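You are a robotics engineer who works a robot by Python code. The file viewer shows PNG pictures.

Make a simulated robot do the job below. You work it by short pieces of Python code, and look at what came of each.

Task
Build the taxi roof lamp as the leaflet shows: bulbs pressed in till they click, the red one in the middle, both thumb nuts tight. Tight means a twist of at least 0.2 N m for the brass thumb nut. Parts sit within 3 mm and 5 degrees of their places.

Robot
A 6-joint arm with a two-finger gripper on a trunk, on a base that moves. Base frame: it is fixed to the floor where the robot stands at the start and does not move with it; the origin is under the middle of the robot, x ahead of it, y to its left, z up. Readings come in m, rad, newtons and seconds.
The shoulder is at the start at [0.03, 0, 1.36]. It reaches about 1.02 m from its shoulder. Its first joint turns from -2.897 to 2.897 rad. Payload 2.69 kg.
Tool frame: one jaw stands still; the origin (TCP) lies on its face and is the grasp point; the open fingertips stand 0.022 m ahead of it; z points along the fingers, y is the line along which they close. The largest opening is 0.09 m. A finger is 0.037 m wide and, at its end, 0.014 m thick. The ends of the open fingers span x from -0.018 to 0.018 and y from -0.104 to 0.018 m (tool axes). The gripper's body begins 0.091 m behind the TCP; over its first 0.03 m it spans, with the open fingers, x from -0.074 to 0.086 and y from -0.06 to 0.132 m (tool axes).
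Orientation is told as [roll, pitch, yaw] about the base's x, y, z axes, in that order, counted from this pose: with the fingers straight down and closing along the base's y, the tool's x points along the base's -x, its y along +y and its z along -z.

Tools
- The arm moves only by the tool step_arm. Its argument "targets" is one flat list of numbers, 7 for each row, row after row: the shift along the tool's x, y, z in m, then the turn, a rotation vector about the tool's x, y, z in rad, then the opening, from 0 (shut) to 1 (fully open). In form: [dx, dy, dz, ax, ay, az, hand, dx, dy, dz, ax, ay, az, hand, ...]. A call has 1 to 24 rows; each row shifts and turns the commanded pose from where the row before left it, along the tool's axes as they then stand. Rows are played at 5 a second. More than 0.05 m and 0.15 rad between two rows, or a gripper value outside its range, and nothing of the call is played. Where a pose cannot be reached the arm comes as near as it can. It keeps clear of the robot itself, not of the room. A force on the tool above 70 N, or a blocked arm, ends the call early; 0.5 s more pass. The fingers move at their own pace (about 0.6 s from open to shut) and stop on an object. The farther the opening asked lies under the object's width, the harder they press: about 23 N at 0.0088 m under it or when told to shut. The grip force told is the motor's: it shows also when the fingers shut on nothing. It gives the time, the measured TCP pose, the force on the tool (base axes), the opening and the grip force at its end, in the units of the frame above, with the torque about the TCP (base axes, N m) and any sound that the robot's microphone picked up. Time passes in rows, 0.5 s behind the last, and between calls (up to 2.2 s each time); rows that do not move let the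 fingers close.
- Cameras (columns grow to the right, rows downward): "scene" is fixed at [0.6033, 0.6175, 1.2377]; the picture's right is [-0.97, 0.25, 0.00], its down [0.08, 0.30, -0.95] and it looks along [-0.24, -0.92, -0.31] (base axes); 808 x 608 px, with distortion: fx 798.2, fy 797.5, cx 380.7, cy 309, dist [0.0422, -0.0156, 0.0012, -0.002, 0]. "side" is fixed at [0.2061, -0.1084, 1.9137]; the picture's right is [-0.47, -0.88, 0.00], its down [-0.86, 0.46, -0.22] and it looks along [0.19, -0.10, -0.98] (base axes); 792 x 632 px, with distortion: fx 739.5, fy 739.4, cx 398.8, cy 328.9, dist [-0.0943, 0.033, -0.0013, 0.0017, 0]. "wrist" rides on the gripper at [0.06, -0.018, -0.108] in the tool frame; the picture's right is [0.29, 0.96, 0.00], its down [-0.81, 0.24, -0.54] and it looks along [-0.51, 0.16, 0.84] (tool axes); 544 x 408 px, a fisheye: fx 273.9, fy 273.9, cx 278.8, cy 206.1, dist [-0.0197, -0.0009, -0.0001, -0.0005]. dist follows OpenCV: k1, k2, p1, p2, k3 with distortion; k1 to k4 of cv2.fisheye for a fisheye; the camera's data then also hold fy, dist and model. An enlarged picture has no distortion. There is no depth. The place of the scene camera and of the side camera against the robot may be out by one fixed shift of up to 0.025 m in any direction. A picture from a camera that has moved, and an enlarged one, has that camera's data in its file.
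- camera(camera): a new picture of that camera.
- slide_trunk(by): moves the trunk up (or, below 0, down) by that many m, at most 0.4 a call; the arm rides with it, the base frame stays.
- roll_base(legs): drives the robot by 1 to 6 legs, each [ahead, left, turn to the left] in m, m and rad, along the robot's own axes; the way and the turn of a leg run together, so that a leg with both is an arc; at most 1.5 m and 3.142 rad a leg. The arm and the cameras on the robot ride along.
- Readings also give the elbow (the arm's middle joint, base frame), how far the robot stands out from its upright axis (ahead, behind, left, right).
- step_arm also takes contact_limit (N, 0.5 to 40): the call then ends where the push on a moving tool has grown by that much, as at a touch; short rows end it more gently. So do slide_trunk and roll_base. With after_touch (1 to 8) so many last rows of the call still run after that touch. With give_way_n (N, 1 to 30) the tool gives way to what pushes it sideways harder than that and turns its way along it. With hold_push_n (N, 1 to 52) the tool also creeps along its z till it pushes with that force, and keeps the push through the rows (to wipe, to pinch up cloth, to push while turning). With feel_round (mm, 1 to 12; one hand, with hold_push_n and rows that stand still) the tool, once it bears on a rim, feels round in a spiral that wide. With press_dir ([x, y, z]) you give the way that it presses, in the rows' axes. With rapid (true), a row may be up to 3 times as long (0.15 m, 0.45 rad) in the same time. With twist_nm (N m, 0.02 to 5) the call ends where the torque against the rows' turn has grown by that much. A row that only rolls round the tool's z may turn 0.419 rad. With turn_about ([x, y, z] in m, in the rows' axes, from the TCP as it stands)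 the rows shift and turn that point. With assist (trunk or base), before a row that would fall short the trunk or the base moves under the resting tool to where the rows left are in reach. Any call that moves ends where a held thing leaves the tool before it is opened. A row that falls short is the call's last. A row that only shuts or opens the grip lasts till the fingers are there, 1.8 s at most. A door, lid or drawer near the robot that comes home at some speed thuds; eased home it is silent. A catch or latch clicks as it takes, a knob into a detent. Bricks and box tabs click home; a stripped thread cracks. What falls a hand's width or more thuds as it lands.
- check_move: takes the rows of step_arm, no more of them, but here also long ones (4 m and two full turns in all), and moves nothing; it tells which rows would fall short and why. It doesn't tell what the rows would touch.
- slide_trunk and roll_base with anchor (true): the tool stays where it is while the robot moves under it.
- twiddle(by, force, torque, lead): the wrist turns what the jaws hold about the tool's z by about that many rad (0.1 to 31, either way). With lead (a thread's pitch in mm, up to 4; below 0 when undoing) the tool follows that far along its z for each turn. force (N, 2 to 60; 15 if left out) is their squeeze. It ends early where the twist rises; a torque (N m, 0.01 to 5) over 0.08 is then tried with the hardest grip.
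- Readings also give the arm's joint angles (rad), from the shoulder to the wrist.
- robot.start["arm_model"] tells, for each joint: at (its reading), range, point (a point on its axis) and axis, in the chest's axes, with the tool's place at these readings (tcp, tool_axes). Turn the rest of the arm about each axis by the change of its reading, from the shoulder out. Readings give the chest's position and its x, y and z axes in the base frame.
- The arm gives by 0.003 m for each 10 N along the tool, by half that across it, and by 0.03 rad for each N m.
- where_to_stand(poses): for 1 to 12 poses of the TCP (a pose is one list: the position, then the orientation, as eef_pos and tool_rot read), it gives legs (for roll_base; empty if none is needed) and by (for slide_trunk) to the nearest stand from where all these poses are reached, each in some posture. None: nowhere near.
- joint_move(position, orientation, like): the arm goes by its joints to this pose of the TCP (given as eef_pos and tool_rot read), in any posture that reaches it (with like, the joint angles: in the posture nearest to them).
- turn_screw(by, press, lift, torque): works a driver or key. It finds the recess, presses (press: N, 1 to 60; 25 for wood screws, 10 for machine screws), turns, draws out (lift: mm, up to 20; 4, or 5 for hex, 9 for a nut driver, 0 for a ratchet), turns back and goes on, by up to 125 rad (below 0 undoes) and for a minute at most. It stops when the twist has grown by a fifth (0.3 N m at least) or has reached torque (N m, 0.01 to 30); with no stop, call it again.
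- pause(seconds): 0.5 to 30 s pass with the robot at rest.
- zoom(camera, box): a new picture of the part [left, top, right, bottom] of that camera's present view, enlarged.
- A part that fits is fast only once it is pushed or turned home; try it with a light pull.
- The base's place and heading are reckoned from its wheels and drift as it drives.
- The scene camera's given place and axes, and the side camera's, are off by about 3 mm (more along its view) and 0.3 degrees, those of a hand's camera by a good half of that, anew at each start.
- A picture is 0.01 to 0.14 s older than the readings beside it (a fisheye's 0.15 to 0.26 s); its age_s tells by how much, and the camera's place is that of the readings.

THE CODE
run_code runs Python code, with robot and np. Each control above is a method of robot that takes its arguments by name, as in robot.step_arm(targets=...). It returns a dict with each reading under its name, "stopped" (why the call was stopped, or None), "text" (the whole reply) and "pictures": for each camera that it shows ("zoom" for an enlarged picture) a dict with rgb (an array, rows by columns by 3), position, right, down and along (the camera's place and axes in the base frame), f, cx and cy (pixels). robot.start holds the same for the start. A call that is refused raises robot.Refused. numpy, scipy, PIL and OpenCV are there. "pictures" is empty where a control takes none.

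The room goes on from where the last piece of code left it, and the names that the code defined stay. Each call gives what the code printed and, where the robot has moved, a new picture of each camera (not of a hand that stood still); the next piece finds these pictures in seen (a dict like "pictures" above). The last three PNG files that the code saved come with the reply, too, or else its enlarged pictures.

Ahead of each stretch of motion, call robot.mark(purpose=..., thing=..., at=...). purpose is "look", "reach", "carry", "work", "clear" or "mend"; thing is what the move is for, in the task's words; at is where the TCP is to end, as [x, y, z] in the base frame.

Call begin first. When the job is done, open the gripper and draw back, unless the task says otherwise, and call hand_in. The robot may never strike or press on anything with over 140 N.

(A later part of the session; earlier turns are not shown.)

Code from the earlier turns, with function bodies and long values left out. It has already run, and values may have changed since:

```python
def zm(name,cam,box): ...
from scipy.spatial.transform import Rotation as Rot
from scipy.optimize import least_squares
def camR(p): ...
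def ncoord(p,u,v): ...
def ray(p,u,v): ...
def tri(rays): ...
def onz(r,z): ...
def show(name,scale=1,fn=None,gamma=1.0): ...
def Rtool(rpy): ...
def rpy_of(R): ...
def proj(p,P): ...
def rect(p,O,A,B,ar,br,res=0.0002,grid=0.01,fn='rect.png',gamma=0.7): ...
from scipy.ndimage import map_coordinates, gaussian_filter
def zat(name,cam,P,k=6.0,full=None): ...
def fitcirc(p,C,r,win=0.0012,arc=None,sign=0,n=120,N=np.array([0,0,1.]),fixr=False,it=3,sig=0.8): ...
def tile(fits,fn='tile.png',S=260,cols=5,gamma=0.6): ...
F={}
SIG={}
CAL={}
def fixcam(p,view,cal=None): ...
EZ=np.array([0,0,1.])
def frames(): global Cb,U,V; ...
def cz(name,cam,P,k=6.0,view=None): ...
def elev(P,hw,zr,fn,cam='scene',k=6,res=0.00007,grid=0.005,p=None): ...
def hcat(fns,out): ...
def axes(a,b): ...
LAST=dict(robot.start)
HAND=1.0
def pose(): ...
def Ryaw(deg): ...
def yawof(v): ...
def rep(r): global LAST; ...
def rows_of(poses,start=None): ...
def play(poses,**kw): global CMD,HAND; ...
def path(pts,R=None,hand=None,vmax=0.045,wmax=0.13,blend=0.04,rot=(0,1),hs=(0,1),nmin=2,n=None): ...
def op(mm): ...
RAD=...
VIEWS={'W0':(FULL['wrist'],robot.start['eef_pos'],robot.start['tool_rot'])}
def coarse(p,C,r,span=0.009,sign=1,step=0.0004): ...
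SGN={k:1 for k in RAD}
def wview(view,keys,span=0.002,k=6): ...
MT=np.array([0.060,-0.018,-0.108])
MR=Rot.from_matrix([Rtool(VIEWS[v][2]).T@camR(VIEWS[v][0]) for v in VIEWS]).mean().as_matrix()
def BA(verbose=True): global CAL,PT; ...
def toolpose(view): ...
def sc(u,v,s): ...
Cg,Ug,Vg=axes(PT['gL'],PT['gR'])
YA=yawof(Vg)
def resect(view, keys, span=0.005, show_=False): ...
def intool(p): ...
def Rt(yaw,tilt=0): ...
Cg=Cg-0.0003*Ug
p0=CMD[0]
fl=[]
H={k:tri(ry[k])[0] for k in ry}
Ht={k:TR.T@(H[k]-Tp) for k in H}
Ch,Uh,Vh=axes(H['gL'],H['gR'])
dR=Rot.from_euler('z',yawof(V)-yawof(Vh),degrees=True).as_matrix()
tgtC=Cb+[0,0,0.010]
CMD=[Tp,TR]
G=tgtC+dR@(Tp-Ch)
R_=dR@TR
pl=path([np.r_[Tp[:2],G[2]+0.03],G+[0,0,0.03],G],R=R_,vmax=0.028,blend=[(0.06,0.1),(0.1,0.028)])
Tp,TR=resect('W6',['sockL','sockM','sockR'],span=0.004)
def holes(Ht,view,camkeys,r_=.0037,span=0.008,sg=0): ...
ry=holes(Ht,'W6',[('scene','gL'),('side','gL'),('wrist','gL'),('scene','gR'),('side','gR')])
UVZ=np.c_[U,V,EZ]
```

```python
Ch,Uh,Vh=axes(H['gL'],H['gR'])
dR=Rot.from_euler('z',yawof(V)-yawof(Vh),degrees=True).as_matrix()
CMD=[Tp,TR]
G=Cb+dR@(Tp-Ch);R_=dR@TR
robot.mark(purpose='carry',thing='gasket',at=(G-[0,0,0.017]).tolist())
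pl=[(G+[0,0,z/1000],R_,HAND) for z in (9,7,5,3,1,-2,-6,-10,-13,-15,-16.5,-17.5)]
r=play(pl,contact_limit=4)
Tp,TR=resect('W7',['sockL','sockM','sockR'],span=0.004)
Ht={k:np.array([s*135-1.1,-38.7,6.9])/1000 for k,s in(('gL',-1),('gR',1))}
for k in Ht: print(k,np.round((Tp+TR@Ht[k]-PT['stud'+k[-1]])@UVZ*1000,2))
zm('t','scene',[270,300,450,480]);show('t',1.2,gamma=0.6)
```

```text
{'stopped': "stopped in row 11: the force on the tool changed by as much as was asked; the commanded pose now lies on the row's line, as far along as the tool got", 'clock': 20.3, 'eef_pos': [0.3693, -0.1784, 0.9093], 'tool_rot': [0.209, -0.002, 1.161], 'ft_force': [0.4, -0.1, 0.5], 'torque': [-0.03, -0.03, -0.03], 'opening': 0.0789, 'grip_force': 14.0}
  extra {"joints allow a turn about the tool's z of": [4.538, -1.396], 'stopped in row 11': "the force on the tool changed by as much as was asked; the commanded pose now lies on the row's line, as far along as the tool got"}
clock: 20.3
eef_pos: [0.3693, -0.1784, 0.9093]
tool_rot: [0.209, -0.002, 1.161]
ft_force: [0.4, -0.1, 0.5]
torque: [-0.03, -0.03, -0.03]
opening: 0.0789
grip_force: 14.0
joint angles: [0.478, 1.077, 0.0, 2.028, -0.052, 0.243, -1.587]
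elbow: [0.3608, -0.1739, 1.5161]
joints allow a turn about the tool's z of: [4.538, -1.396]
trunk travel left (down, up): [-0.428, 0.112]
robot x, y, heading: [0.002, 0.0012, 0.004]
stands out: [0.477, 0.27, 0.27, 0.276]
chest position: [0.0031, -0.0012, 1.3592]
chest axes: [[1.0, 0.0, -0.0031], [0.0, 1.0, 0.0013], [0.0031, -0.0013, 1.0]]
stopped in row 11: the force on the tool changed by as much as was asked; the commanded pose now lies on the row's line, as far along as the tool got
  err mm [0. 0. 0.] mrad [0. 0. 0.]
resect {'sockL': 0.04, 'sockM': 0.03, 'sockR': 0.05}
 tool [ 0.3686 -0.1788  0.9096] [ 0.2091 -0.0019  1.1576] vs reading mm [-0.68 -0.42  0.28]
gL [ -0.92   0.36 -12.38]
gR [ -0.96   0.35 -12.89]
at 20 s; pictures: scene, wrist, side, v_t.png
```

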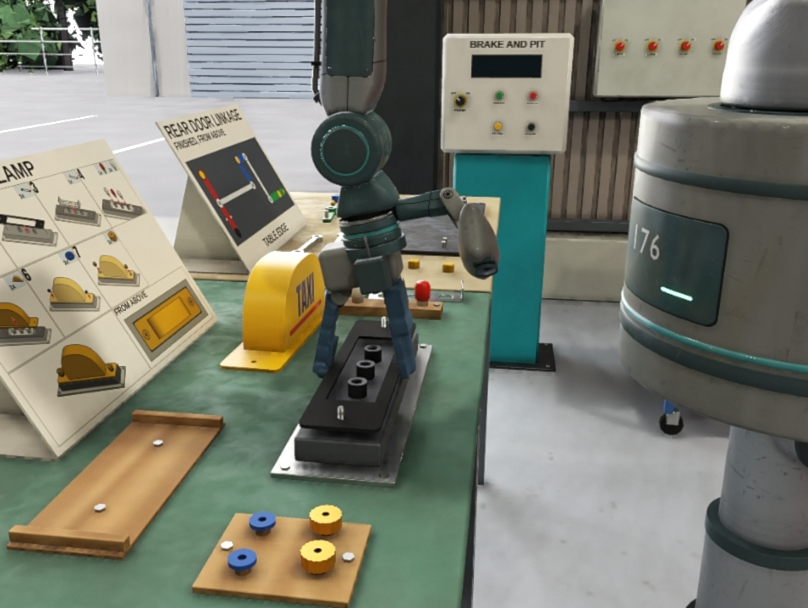

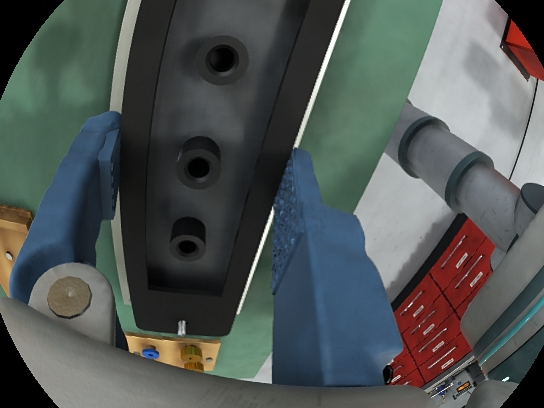

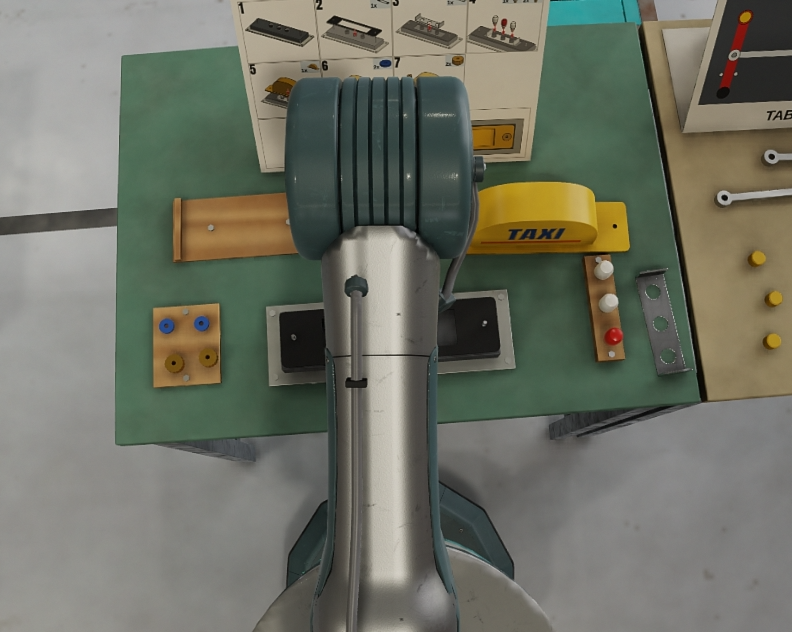

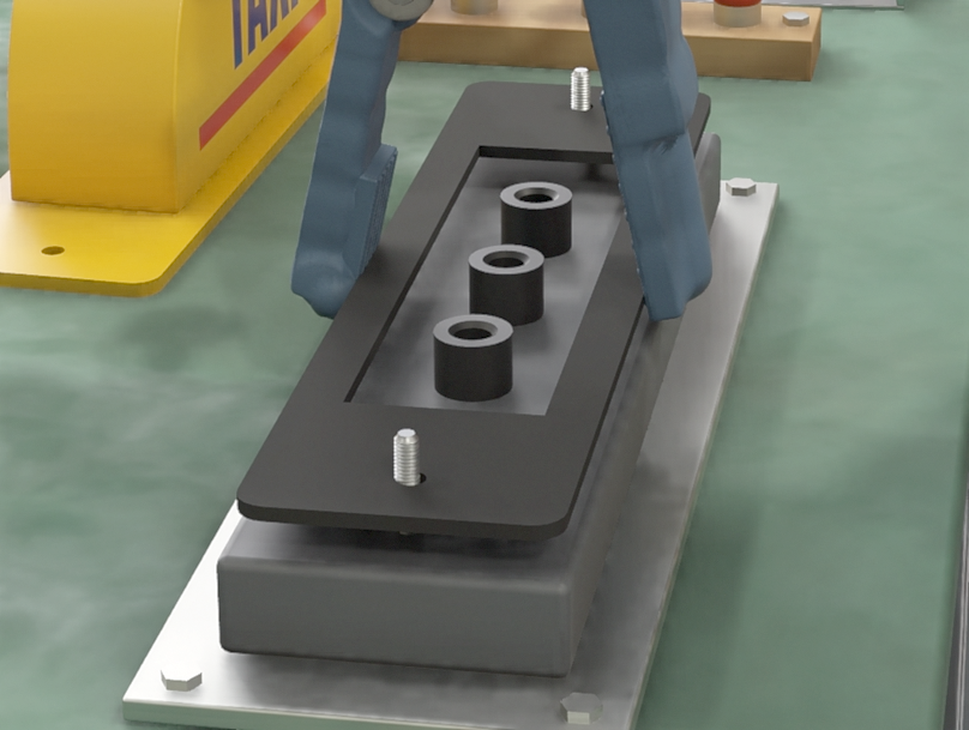

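```python
CMD=[Tp,TR]
G=Tp+0.0008*U-0.0003*V-0.0035*EZ
robot.mark(purpose='carry',thing='gasket',at=G.tolist())
r=play([(Tp+0.0008*U-0.0003*V-0.001*EZ,TR,HAND),(G,TR,HAND)])
robot.mark(purpose='clear',thing='gasket',at=(G+[0,0,0.03]).tolist())
r=play([(G,TR,op(82)),(G-0.002*U,TR,op(88)),(G-0.003*U+0.003*EZ,TR,op(88))])
fl=[]
for k in 'LR':
    rr=[]
    for cam in('side','scene'):
        P=PT['stud'+k]-0.022*EZ;p=cz('t'+cam+k,cam,P,k=6)
zm('t','scene',[270,300,450,480]);show('t',1.2,gamma=0.6)
```

```text
{'stopped': None, 'clock': 21.1, 'eef_pos': [0.3705, -0.1802, 0.9072], 'tool_rot': [0.202, -0.003, 1.158], 'ft_force': [-0.1, 1.1, 3.9], 'torque': [-0.08, -0.29, -0.05], 'opening': 0.0789, 'grip_force': 13.7}
  extra {"joints allow a turn about the tool's z of": [4.538, -1.396]}
  err mm [ 1.27 -0.78  1.12] mrad [-1.8 -7.   0.3]
{'stopped': None, 'clock': 22.9, 'eef_pos': [0.3669, -0.1787, 0.9083], 'tool_rot': [0.212, 0.0, 1.156], 'ft_force': [0.0, 0.0, 0.5], 'torque': [0.01, 0.01, -0.01], 'opening': 0.0876, 'grip_force': 0.1}
  extra {"joints allow a turn about the tool's z of": [4.538, -1.396]}
  err mm [ 0.42 -0.49 -0.78] mrad [-0.6  3.4 -1.6]
at 23 s; pictures: scene, wrist, side, v_t.png
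```

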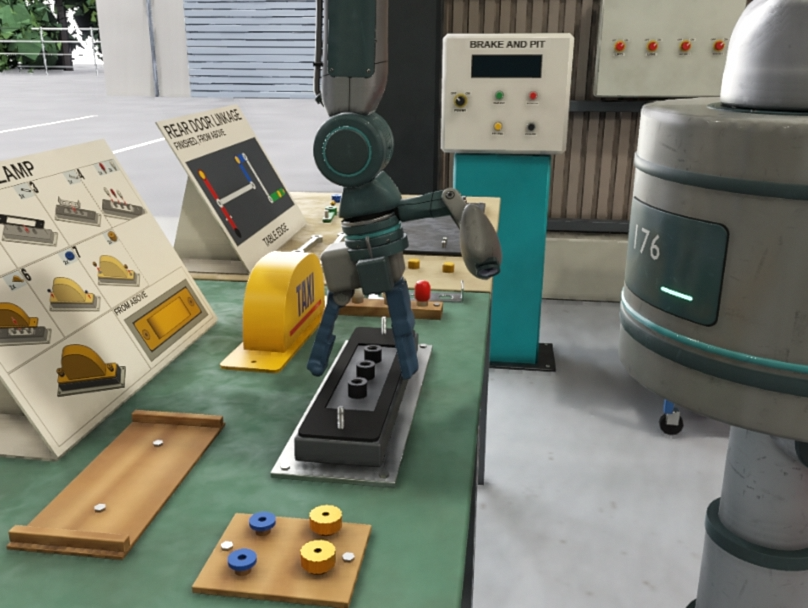

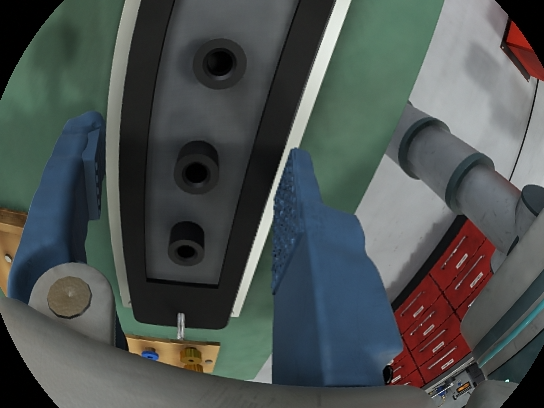

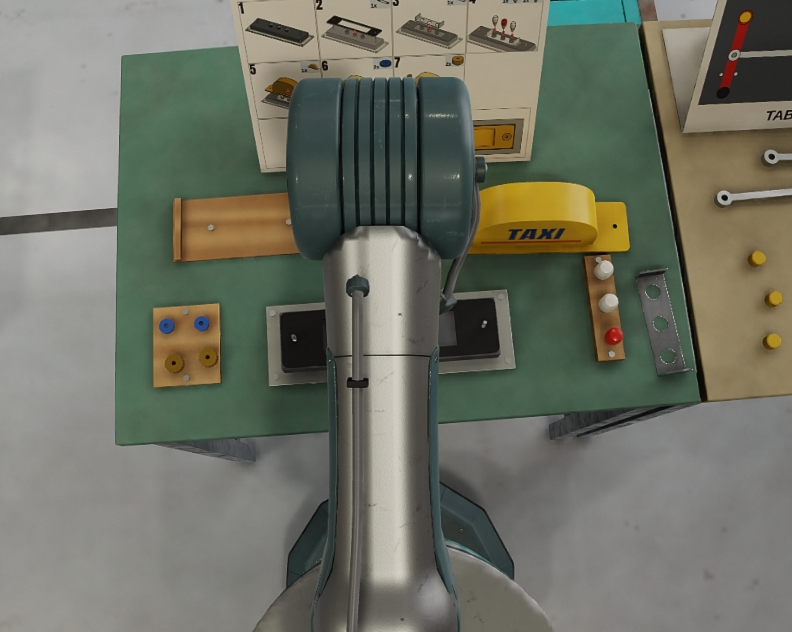

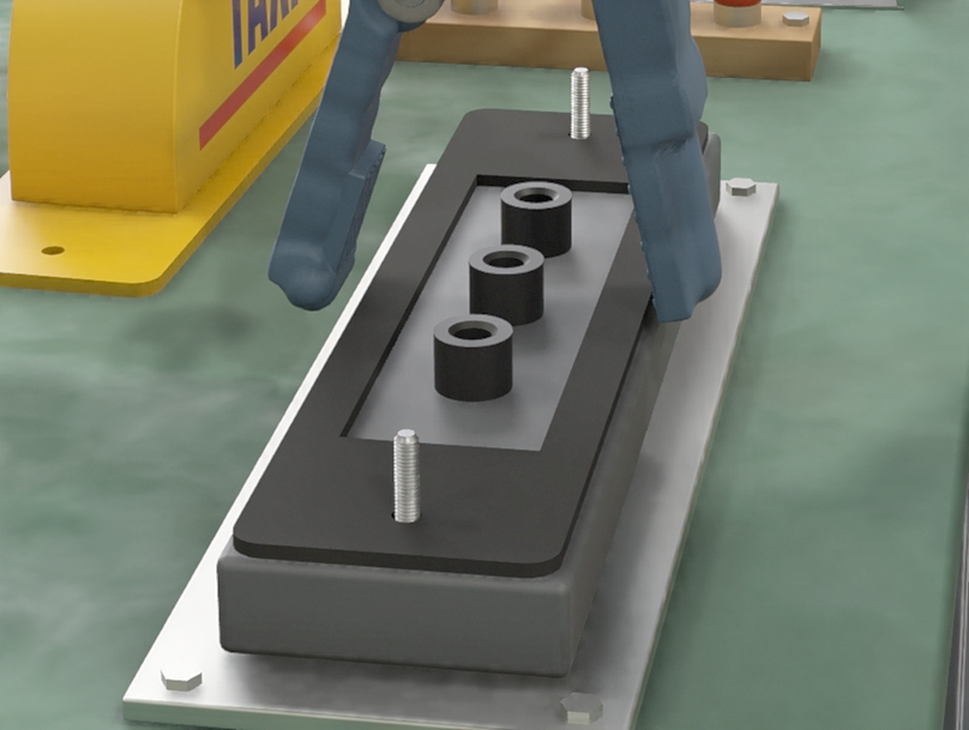

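```python
BA(False); UVZ=np.c_[U,V,EZ]
Tp,TR=resect('W8',['sockL','sockM','sockR','w2'],span=0.004)
CMD=[Tp,TR]
Cr,Ur,Vr=axes(PT['r1'],PT['r3']);ZT=Cr[2]-0.002;print('table',ZT,PT['dL'][2]-0.005,PT['n1'][2]-0.022)
R_=Ryaw(yawof(Vr))
G=Cr-0.0765*Vr-0.0245*Ur;G[2]=ZT+0.022+0.003
robot.mark(purpose='reach',thing='reflector',at=G.tolist())
pl=path([np.r_[Tp[:2],0.985],np.r_[G[:2],0.985],G],R=R_,hand=op(56),vmax=0.04,blend=[(0.06,0.12),(0.12,0.075)],rot=(0.08,0.85),hs=(0.15,0.6))
print(len(pl),robot.check_move(targets=rows_of(pl))['text'])
r=play(pl+[pl[-1]])
Tp,TR=resect('W9',['r1','r2','r3','dR'],span=0.004,show_=True)
print(np.round(R_.T@(Tp-G)*1000,2))
```

```text
cost 28.3
wrist [-1.33  0.24  2.87 -0.06 -0.08 -0.69] +- [0.19 0.2  0.2  1.13 1.11 1.19]
W7 [-0.63  1.03  0.41 -0.11 -0.44  0.93] +- [0.3  0.34 0.28 1.71 1.67 1.47]
studL [ 0.4576 -0.0691  0.907 ] [0.34 0.32 0.36]
resect {'sockL': 0.04, 'sockM': 0.03, 'sockR': 0.03, 'w2': 0.02}
 tool [ 0.3677 -0.1796  0.9069] [ 0.2096 -0.0012  1.1584] vs reading mm [ 0.81 -0.88 -1.41]
table 0.8488799393914108 0.8490207518946139 0.8490487792895417
20 every row is in reach
{'stopped': None, 'clock': 27.4, 'eef_pos': [0.1681, -0.5122, 0.8743], 'tool_rot': [-0.001, 0.001, -0.334], 'ft_force': [0.5, 0.3, -0.4], 'torque': [-0.01, -0.04, -0.01], 'opening': 0.0545, 'grip_force': 0.1}
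  extra {"joints allow a turn about the tool's z of": [4.014, -2.094]}
  err mm [-0.08  0.64  0.42] mrad [-0.6  1.3 -1.5]
resect {'r1': 0.21, 'r2': 0.06, 'r3': 0.1, 'dR': 0.06}
 tool [ 0.1671 -0.5113  0.8761] [-0.0008  0.0008 -0.333 ] vs reading mm [-0.98  0.94  1.82]
[ 1.52  1.15 -2.24]
at 27 s; pictures: scene, wrist, side, tile.png
```

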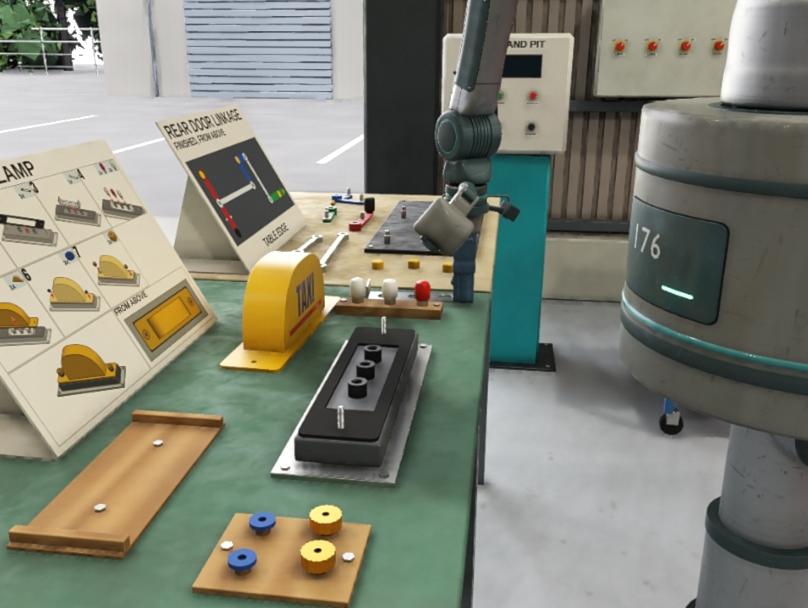

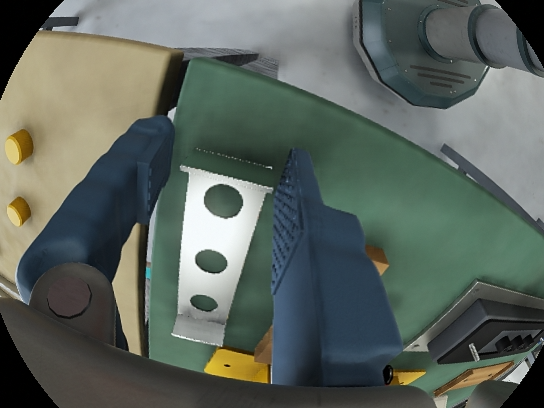

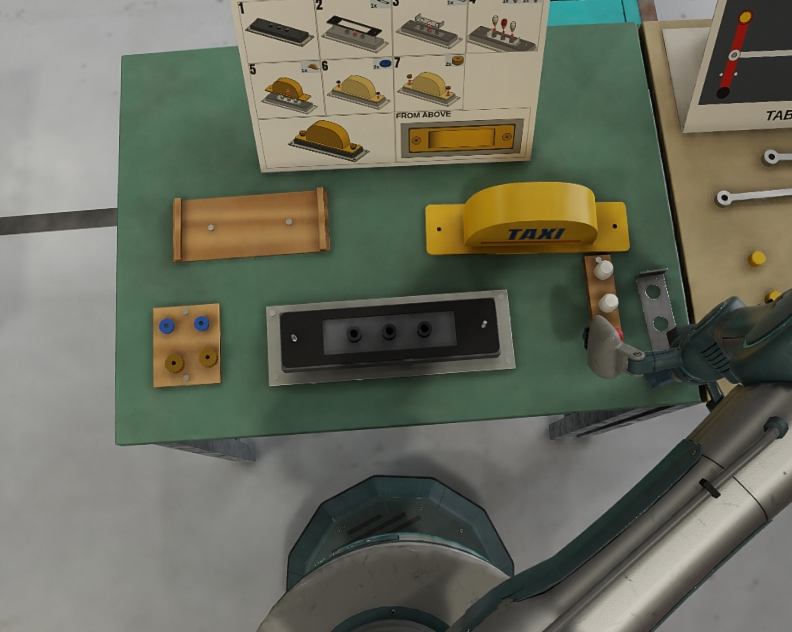

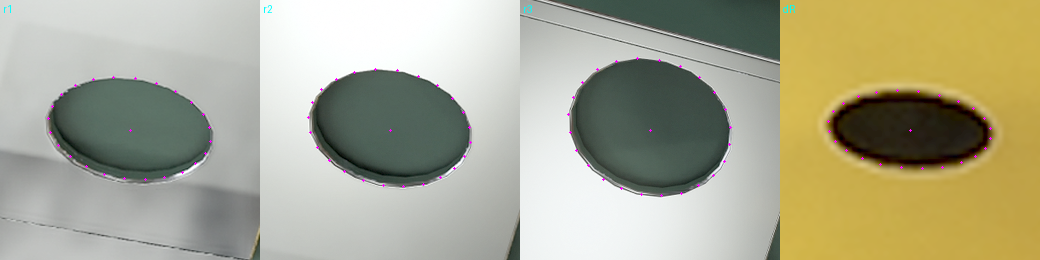

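```python
for k in('r1','r2','r3'): SIG['W9',k]=0.2
CMD=[Tp,TR]
G=Cr-0.0765*Vr-0.0222*Ur;G[2]=ZT+0.022+0.0018
robot.mark(purpose='reach',thing='reflector',at=G.tolist())
r=play([((Tp+G)/2,R_,op(52)),(G,R_,op(48)),(G,R_,op(44.5)),(G,R_,op(41)),(G,R_,op(37.5)),(G,R_,op(34))])
robot.mark(purpose='carry',thing='reflector',at=(Cb-0.0765*V-0.022*U).tolist())
pl=path([G+[0,0,0.02]],vmax=0.008)
r=play(pl+[pl[-1]])
Tp,TR=resect('W10',['dR','studR'],span=0.006)
Ht={k:R_.T@(PT[k]-G) for k in('r1','r2','r3')};print(Ht)
ry=holes(Ht,'W10',[(c,k) for k in Ht for c in('wrist','side')],r_=0.0115,span=0.012)
for k in ry:
    if len(ry[k])>1:
        P,e=tri(ry[k]);print(k,P,np.round(np.array(e)*1000,2),np.round(TR.T@(P-Tp)*1000,2))
zm('t','scene',[350,230,490,330]);show('t',1,gamma=0.7)
```

```text
{'stopped': None, 'clock': 29.6, 'eef_pos': [0.1681, -0.5158, 0.8726], 'tool_rot': [0.005, 0.008, -0.332], 'ft_force': [0.4, 0.1, -0.2], 'torque': [0.02, 0.01, -0.01], 'opening': 0.0429, 'grip_force': 22.9}
  extra {'mean force': [-0.16, 0.14, 0.28], "joints allow a turn about the tool's z of": [4.014, -1.92]}
  err mm [ 0.67 -0.78 -0.08] mrad [7.3 5.9 0.5]
{'stopped': None, 'clock': 30.7, 'eef_pos': [0.167, -0.5156, 0.8928], 'tool_rot': [0.005, 0.008, -0.332], 'ft_force': [0.5, 0.7, 0.2], 'torque': [0.0, 0.03, -0.03], 'opening': 0.0429, 'grip_force': 22.8}
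  extra {"joints allow a turn about the tool's z of": [4.014, -1.92]}
  err mm [-0.43 -0.58  0.12] mrad [7.3 5.9 0.5]
drop studR 0.0025551796784382963 0.0
resect {'dR': 0.01}
 tool [ 0.1664 -0.5151  0.892 ] [ 0.0045  0.0102 -0.3313] vs reading mm [-0.64  0.51 -0.85]
{'r1': array([-0.1265, -0.0222,  0.0218]), 'r2': array([-0.0765, -0.0222,  0.0218]), 'r3': array([-0.0265, -0.0222,  0.0218])}
wrist r1 22.63 0.069 True
side r1 22.61 0.041 True
wrist r2 23.43 0.046 True
side r2 22.63 0.06 True
wrist r3 23.48 0.051 True
side r3 22.37 0.048 True
r1 [ 0.2795 -0.5773  0.8694] [0.21 0.21] [-127.4   -22.1    21.13]
r2 [ 0.2322 -0.5608  0.8699] [0.05 0.05] [-77.3  -21.91  21.22]
r3 [ 0.1883 -0.5447  0.8634] [1.15 1.15] [-30.68 -21.01  28.16]
at 31 s; pictures: scene, wrist, side, tile.png, v_t.png
```

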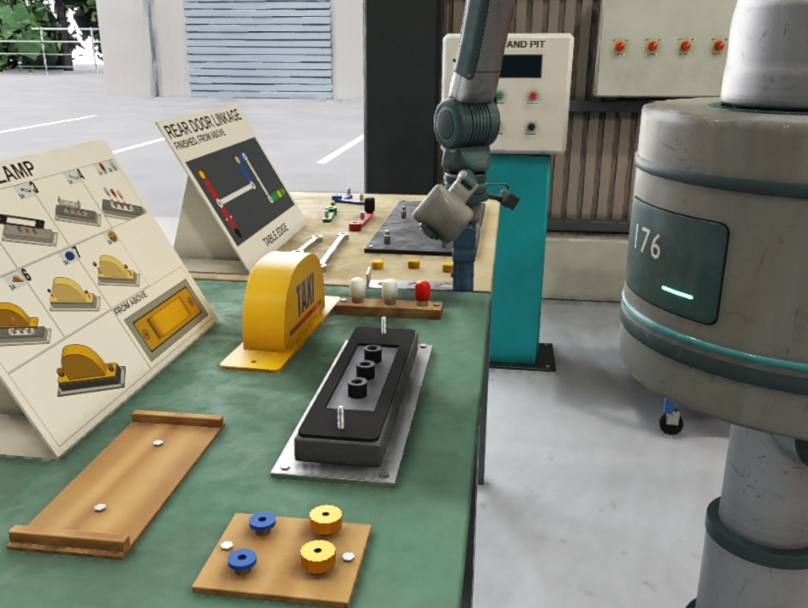

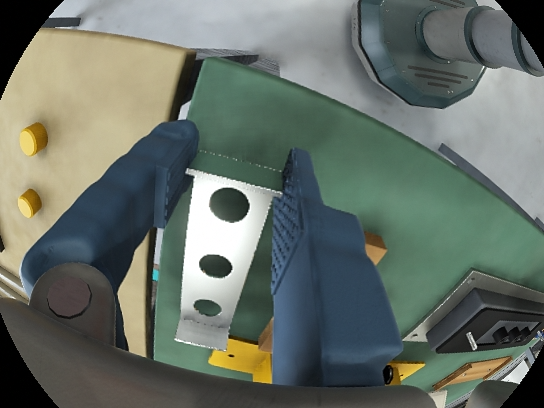

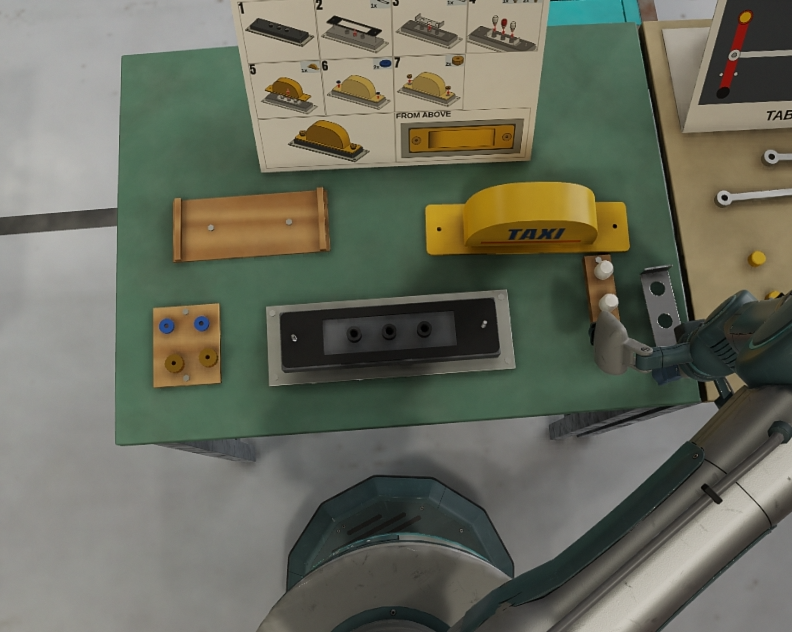

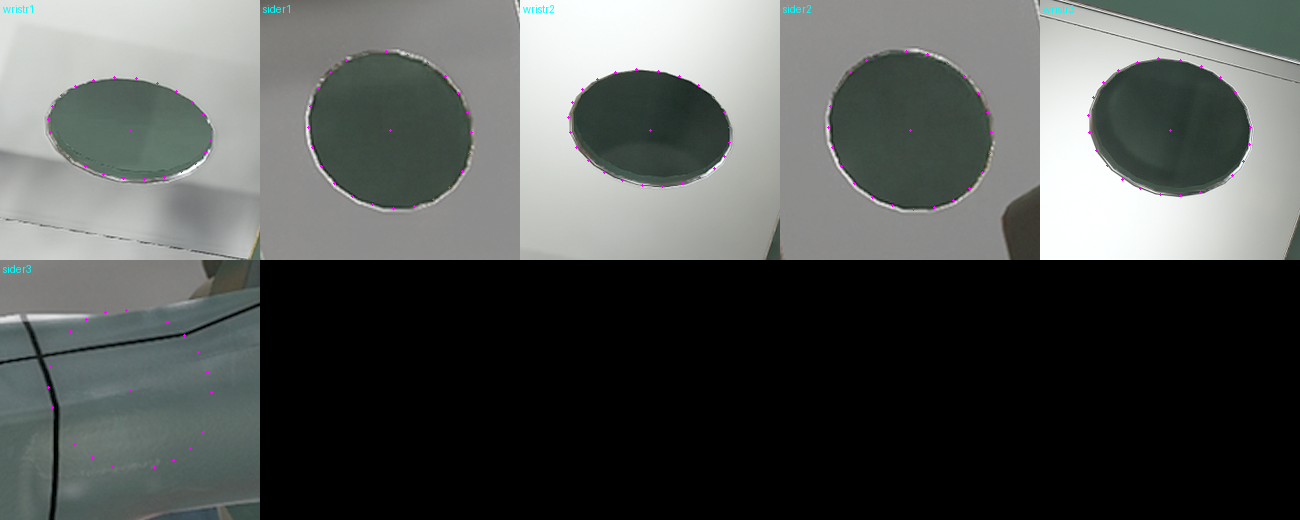

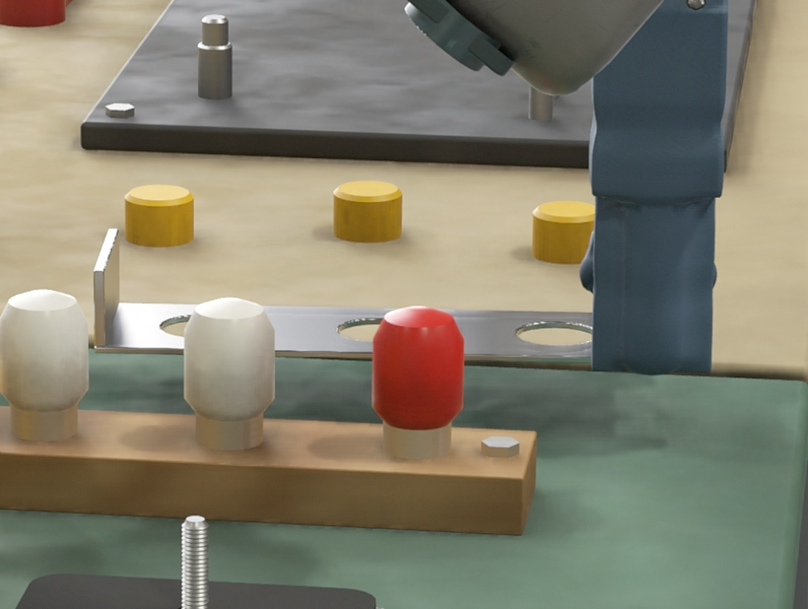

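```python
for k in [k for k in F if k[0]=='W10']: F.pop(k)
Ht={'r1':np.array([-127.3,-22,21.2])/1000,'r2':np.array([-77.3,-21.9,21.2])/1000,'r3':np.array([-27.3,-21.8,21.2])/1000}
R_=Ryaw(yawof(V))
G=PT['sockM']+0.008*EZ-R_@Ht['r2']
p0=CMD[0]
robot.mark(purpose='carry',thing='reflector',at=(G-0.019*EZ).tolist())
pl=path([np.r_[p0[:2],0.99],np.r_[G[:2],0.99],G],R=R_,vmax=0.034,blend=[(0.055,0.09),(0.1,0.05)],rot=(0.12,0.82))
print(len(pl),robot.check_move(targets=rows_of(pl))['text'])
r=play(pl+[pl[-1]])
Tp,TR=resect('W11',['studR','w1','w2','n1','n2'],span=0.008,show_=True)
show(VIEWS['W11'][0]['rgb'],2,fn='w.png')
zm('t','scene',[300,300,440,420]);show('t',1.2,gamma=0.7)
```

```text
22 every row is in reach
{'stopped': None, 'clock': 35.5, 'eef_pos': [0.3523, -0.2558, 0.9266], 'tool_rot': [0.0, 0.0, 1.162], 'ft_force': [-0.2, 0.1, -0.6], 'torque': [-0.04, 0.03, 0.0], 'opening': 0.0429, 'grip_force': 22.9}
  extra {"joints allow a turn about the tool's z of": [6.283, -2.793]}
  err mm [-0.04 -1.04  0.39] mrad [0. 0. 4.]
drop studR 0.0024997581620103382 0.0896616392057003
drop n1 0.0027390956009468925 0.025157832511335146
resect {'w1': 3.04, 'w2': 0.21, 'n2': 0.08}
 tool [ 0.3521 -0.2558  0.9268] [ 0.0001 -0.0021  1.1545] vs reading mm [-0.22  0.05  0.19]
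at 35 s; pictures: scene, wrist, side, tile.png, w.png, v_t.png
```

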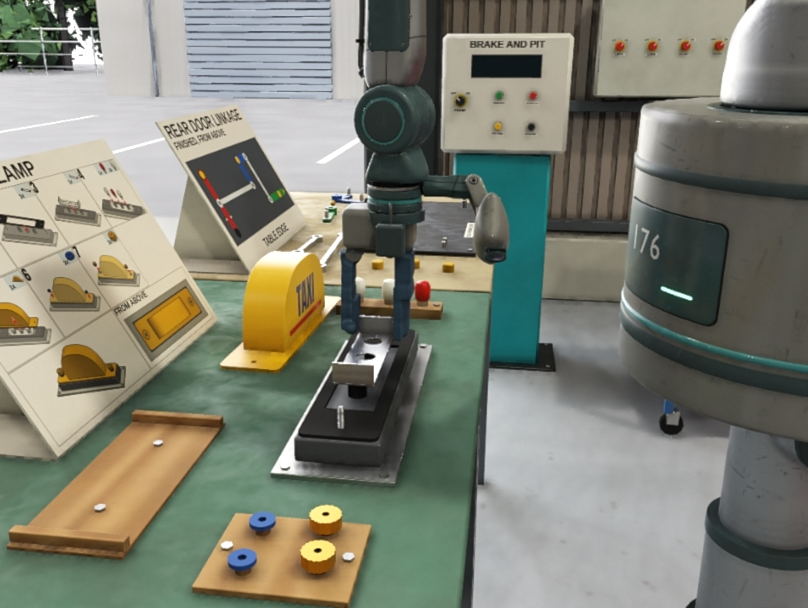

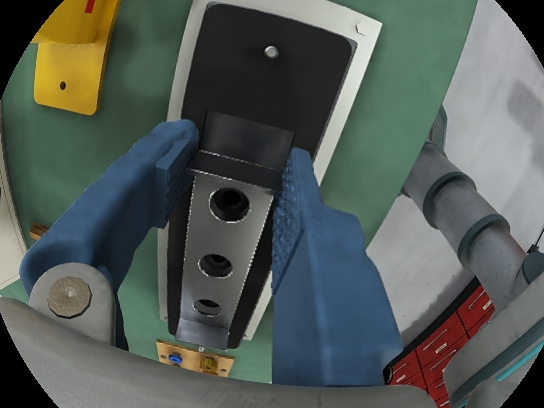

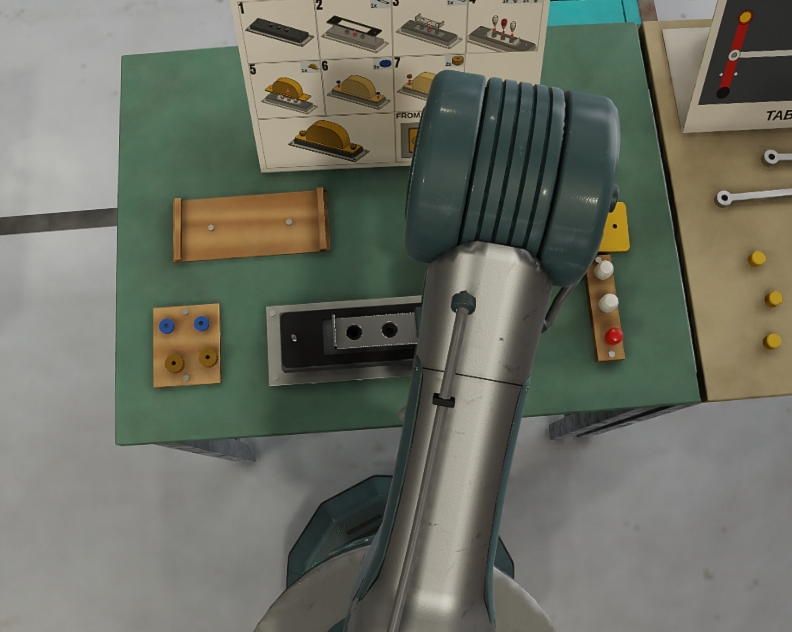

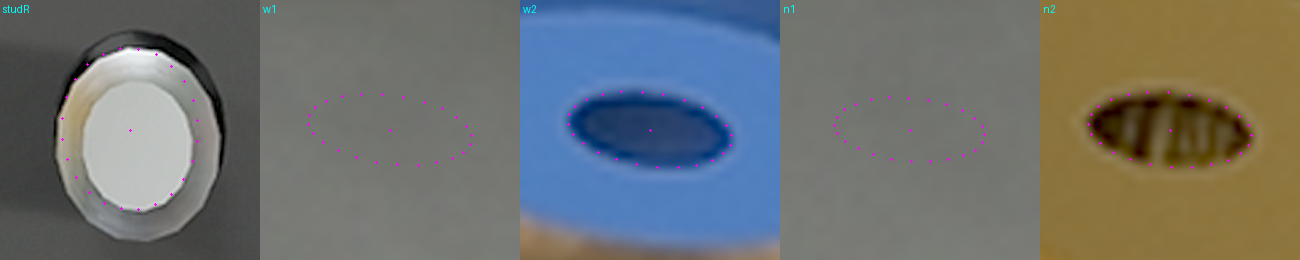

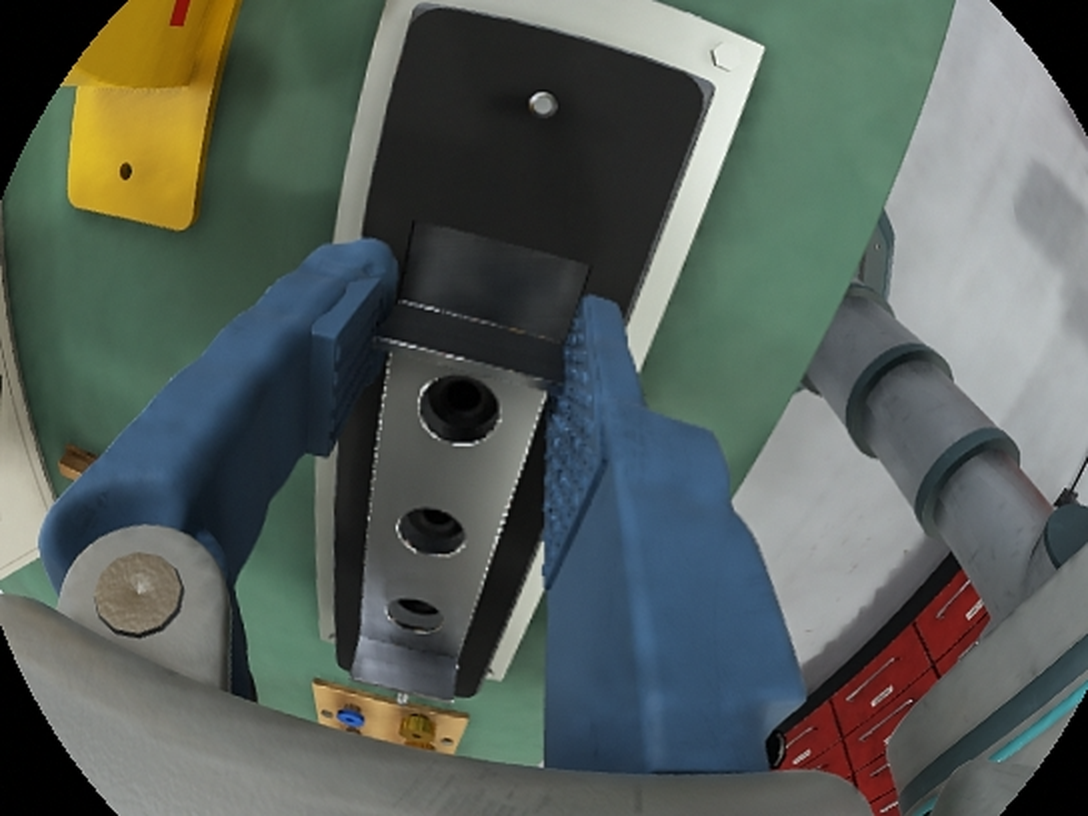

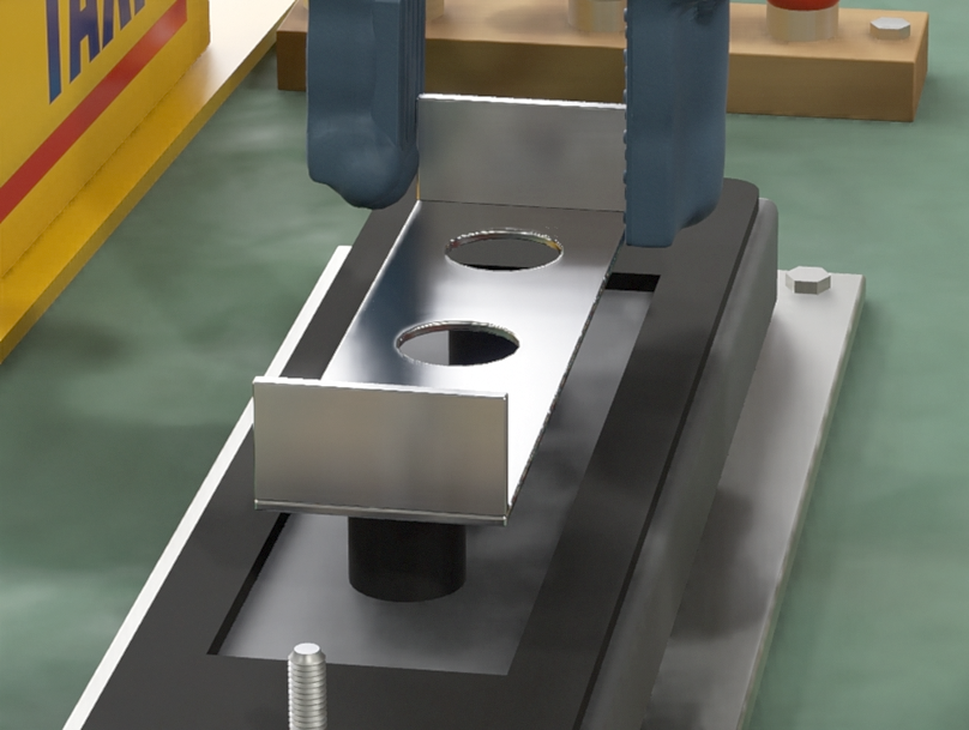

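```python
def coarse(p,C,r,span=0.009,sign=1,step=0.0003,dl=None):
    dl=dl or (0.0002 if r<0.0025 else 0.0006)
    if r<0.0025: step=min(step,0.00012)
    g=gaussian_filter(p['rgb'].astype(float).sum(2),1.0)
    th=np.linspace(0,2*np.pi,32,endpoint=False);D=np.c_[np.cos(th),np.sin(th),0*th]
    o=np.arange(-span,span+1e-9,step);a,b=np.meshgrid(o,o);O=np.c_[a.ravel(),b.ravel(),0*a.ravel()]
    def val(rr):
        uv=proj(p,(C+O[:,None,:]+rr*D[None]).reshape(-1,3));return map_coordinates(g,[uv[:,1],uv[:,0]],order=1,mode='nearest').reshape(len(O),-1)
    d=val(r+dl)-val(r-dl); d=sign*d if sign else np.abs(d)
    s=np.tanh(d/25.).mean(1)+0.01*(np.sign(d)*np.sqrt(np.abs(d))).mean(1)
    coarse.score=s.max()
    return C+O[s.argmax()]
def resect(view,keys,span=0.005,show_=False):
    CAL.pop(view,None)
    for k in [k for k in F if k[0]==view]: F.pop(k)
    w=robot.camera(camera='wrist')['pictures']['wrist'];VIEWS[view]=(w,LAST['eef_pos'],LAST['tool_rot']);fl=[];obs=[]
    o,R=np.array(w['position']),camR(w);tp,tR=pose()
    for key in keys:
        p=cz(f'{view}_{key}','wrist',PT[key],k=6,view=view); r_=RAD.get(key,0.0045)
        C=coarse(p,PT[key],r_,span,SGN.get(key,-1))
        f=fitcirc(p,C,r_,win=0.0006 if r_>0.0025 else 0.0003,it=3 if r_>0.0025 else 1);fl.append((key,f))
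        if abs(f['r']/r_-1)>0.07 or f['res']>0.15 or coarse.score<0.45: print('drop',key,round(f['r']*2000,2),round(f['res'],2),round(coarse.score,2));continue
        F[view,key]=f;SIG[view,key]=0.06 if key in RAD else 0.15
        obs.append((key,ncoord(p,*f['uv']),SIG[view,key]*1e-3))
    def res(x):
        d=CAL['wrist']+x;out=[]
        for k,n,s in obs:
            dd=R@Rot.from_rotvec(d[3:]).as_matrix()@n;e=PT[k]-o-R@d[:3];out.append((e-dd*(e@dd))/s)
        out.append(x/np.array([.0009]*3+[.002]*3));out.append((o+R@x[:3]-tp-tR@MT)/0.0007)
        out.append(Rot.from_matrix(R@Rot.from_rotvec(x[3:]).as_matrix()@MR.T@tR.T).as_rotvec()/0.002)
        return np.concatenate(out)
    s=least_squares(res,np.zeros(6),x_scale=1e-3,loss='soft_l1',f_scale=2.);CAL[view]=s.x
    print('resect',{k:round(float(np.linalg.norm(s.fun[3*i:3*i+3])*sg*1000),2) for i,(k,_,sg) in enumerate(obs)})
    if show_: tile(fl,fn='tile0.png')
    P,Q=toolpose(view);print(' tool',P,rpy_of(Q),'vs reading mm',np.round((P-tp)*1000,2),'vs cmd',np.round((P-CMD[0])*1000,2),np.round(Rot.from_matrix(Q@CMD[1].T).as_rotvec()*1000,1));return P,Q
Tp,TR=resect('W11',['studR','dL','w2','n2','sockR'],span=0.006,show_=True)
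ry=holes(Ht,'W11',[('wrist','r1'),('side','r1'),('wrist','r2'),('side','r2'),('scene','r2'),('wrist','r3'),('scene','r3')],r_=0.0115,span=0.003)
SK={'r1':'sockL','r2':'sockM','r3':'sockR'}
for k in ry:
    print(k,'model',np.round((Tp+TR@Ht[k]-PT[SK[k]])@UVZ*1000,2))
    if len(ry[k])>1:
        P,e=tri(ry[k]);print(k,'seen ',np.round((P-PT[SK[k]])@UVZ*1000,2),np.round(np.array(e)*1000,2),np.round(TR.T@(P-Tp)*1000,2))
```

```text
resect {'studR': 0.5, 'dL': 0.06, 'w2': 0.04, 'n2': 0.06, 'sockR': 1.22}
 tool [ 0.3523 -0.2552  0.9278] [0.004  0.001  1.1541] vs reading mm [-0.02  0.6   1.18] vs cmd [-0.06 -0.44  1.56] [ 0.7  4.1 -4. ]
wrist r1 22.68 0.082 True
side r1 22.62 0.047 True
wrist r2 22.68 0.042 True
side r2 22.61 0.05 True
scene r2 23.2 0.095 True
wrist r3 22.71 0.047 True
scene r3 22.64 0.054 True
r1 model [ 0.66 -0.55  9.34]
r1 seen  [ 0.03 -0.88  9.35] [0.62 0.62] [-126.97  -21.38   21.19]
r2 model [ 0.34 -0.54  9.4 ]
r2 seen  [-0.03 -0.7   8.86] [0.38 0.48 0.15] [-77.14 -21.53  21.74]
r3 model [ 0.03 -0.56  9.45]
r3 seen  [-0.26 -0.69  8.61] [0.24 0.24] [-27.17 -21.51  22.03]
at 35 s; pictures: tile0.png, tile.png
```

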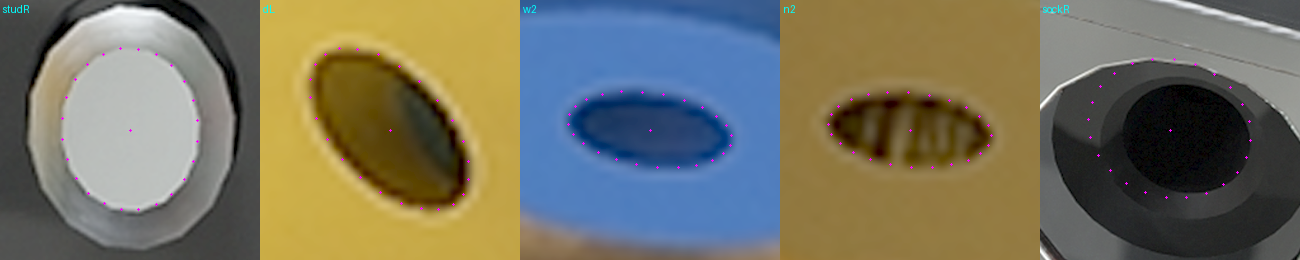

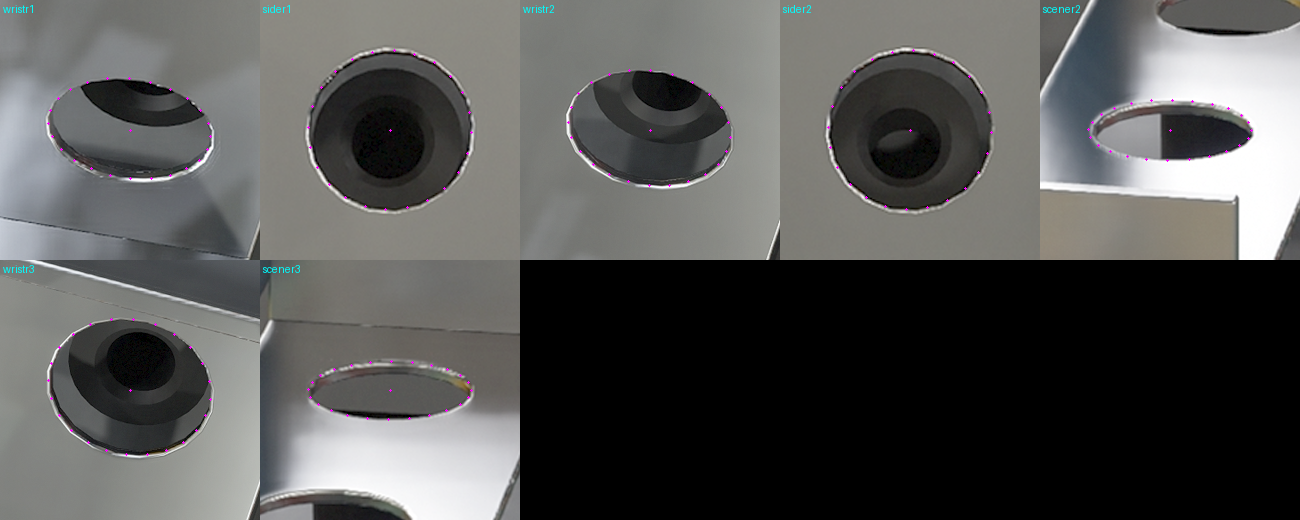

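```python
Tp,TR=resect('W11',['studR','dL','w2','n2'],span=0.006)
ry=holes(Ht,'W11',[('wrist','r1'),('side','r1'),('wrist','r2'),('side','r2'),('scene','r2'),('wrist','r3'),('scene','r3')],r_=0.0115,span=0.003)
for k in ry:
    print(k,'model',np.round((Tp+TR@Ht[k]-PT[SK[k]])@UVZ*1000,2))
    if len(ry[k])>1:
        P,e=tri(ry[k]);H[k]=P;print(k,'seen ',np.round((P-PT[SK[k]])@UVZ*1000,2),np.round(np.array(e)*1000,2),np.round(TR.T@(P-Tp)*1000,2))
```

```text
resect {'studR': 0.02, 'dL': 0.02, 'w2': 0.04, 'n2': 0.05}
 tool [ 0.3524 -0.2556  0.9267] [ 0.0014 -0.0019  1.1554] vs reading mm [0.14 0.16 0.11] vs cmd [ 0.09 -0.88  0.49] [ 2.3  0.5 -2.6]
wrist r1 22.71 0.074 True
side r1 22.63 0.047 True
wrist r2 22.71 0.047 True
side r2 22.63 0.047 True
scene r2 23.4 0.068 True
wrist r3 22.73 0.049 True
scene r3 22.64 0.054 True
r1 model [ 0.86 -0.8   8.7 ]
r1 seen  [ 0.22 -0.84  8.5 ] [0.62 0.62] [-127.25  -21.37   21.39]
r2 model [ 0.61 -0.78  8.61]
r2 seen  [ 0.1  -1.    8.51] [0.45 0.51 0.17] [-77.08 -21.39  21.3 ]
r3 model [ 0.37 -0.81  8.51]
r3 seen  [-0.   -1.37  8.32] [0.3 0.3] [-26.73 -21.43  21.4 ]
at 35 s; pictures: tile.png
```

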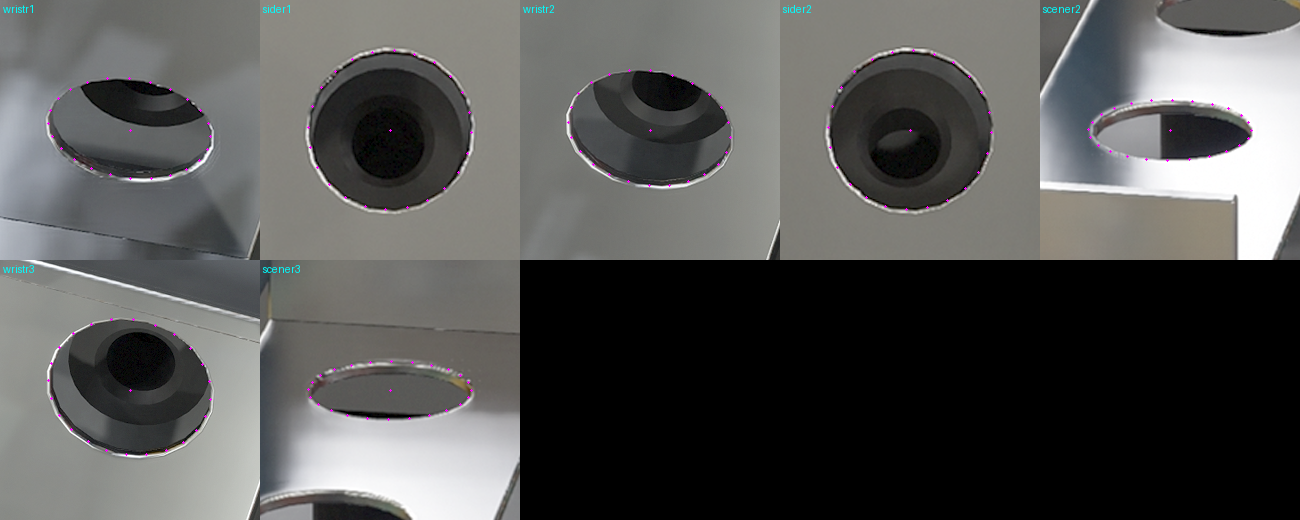

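```python
print(LAST['joint angles'],LAST['chest position'])
rep(robot.pause(seconds=0.5));print(LAST['joint angles'],LAST['chest position'])
Tp,TR=resect('W11',['studR','dL','w2','n2'],span=0.006)
ry=holes(Ht,'W11',[('wrist','r1'),('side','r1'),('wrist','r2'),('side','r2'),('scene','r2'),('wrist','r3'),('scene','r3')],r_=0.0115,span=0.003)
for k in ry:
    print(k,'model',np.round((Tp+TR@Ht[k]-PT[SK[k]])@UVZ*1000,2))
    if len(ry[k])>1:
        P,e=tri(ry[k]);H[k]=P;print(k,'seen ',np.round((P-PT[SK[k]])@UVZ*1000,2),np.round(np.array(e)*1000,2),np.round(TR.T@(P-Tp)*1000,2))
```

```text
[0.67, 1.014, 0.0, 2.121, -0.031, 0.003, -1.799] [0.0032, -0.0023, 1.3589]
{'stopped': None, 'clock': 36.0, 'eef_pos': [0.3523, -0.2558, 0.9266], 'tool_rot': [0.0, 0.0, 1.16], 'ft_force': [-0.5, -0.4, -1.6], 'torque': [-0.01, 0.02, -0.01], 'opening': 0.0429, 'grip_force': 22.4}
  extra {'mean force': [-0.35, -0.11, -0.42]}
[0.67, 1.014, 0.0, 2.121, -0.031, 0.003, -1.799] [0.0032, -0.0023, 1.3588]
resect {'studR': 0.03, 'dL': 0.03, 'w2': 0.01, 'n2': 0.01}
 tool [ 0.3521 -0.255   0.9265] [-0.0009 -0.0004  1.1615] vs reading mm [-0.2   0.84 -0.13] vs cmd [-0.24 -0.2   0.26] [-0.  -0.9  3.4]
wrist r1 22.67 0.083 True
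side r1 22.64 0.049 True
wrist r2 22.7 0.051 True
side r2 22.62 0.047 True
scene r2 23.4 0.109 True
wrist r3 22.73 0.049 True
scene r3 22.63 0.058 True
r1 model [-0.44 -0.21  8.31]
r1 seen  [-0.48 -0.99  8.83] [0. 0.] [-126.52  -21.96   20.69]
r2 model [-0.39 -0.2   8.3 ]
r2 seen  [-0.29 -0.9   8.65] [0.18 0.18 0.35] [-76.6  -21.99  20.85]
r3 model [-0.33 -0.22  8.29]
r3 seen  [-0.46 -1.02  8.52] [0.04 0.04] [-26.5  -21.67  20.97]
at 36 s; pictures: scene, wrist, side, tile.png
```

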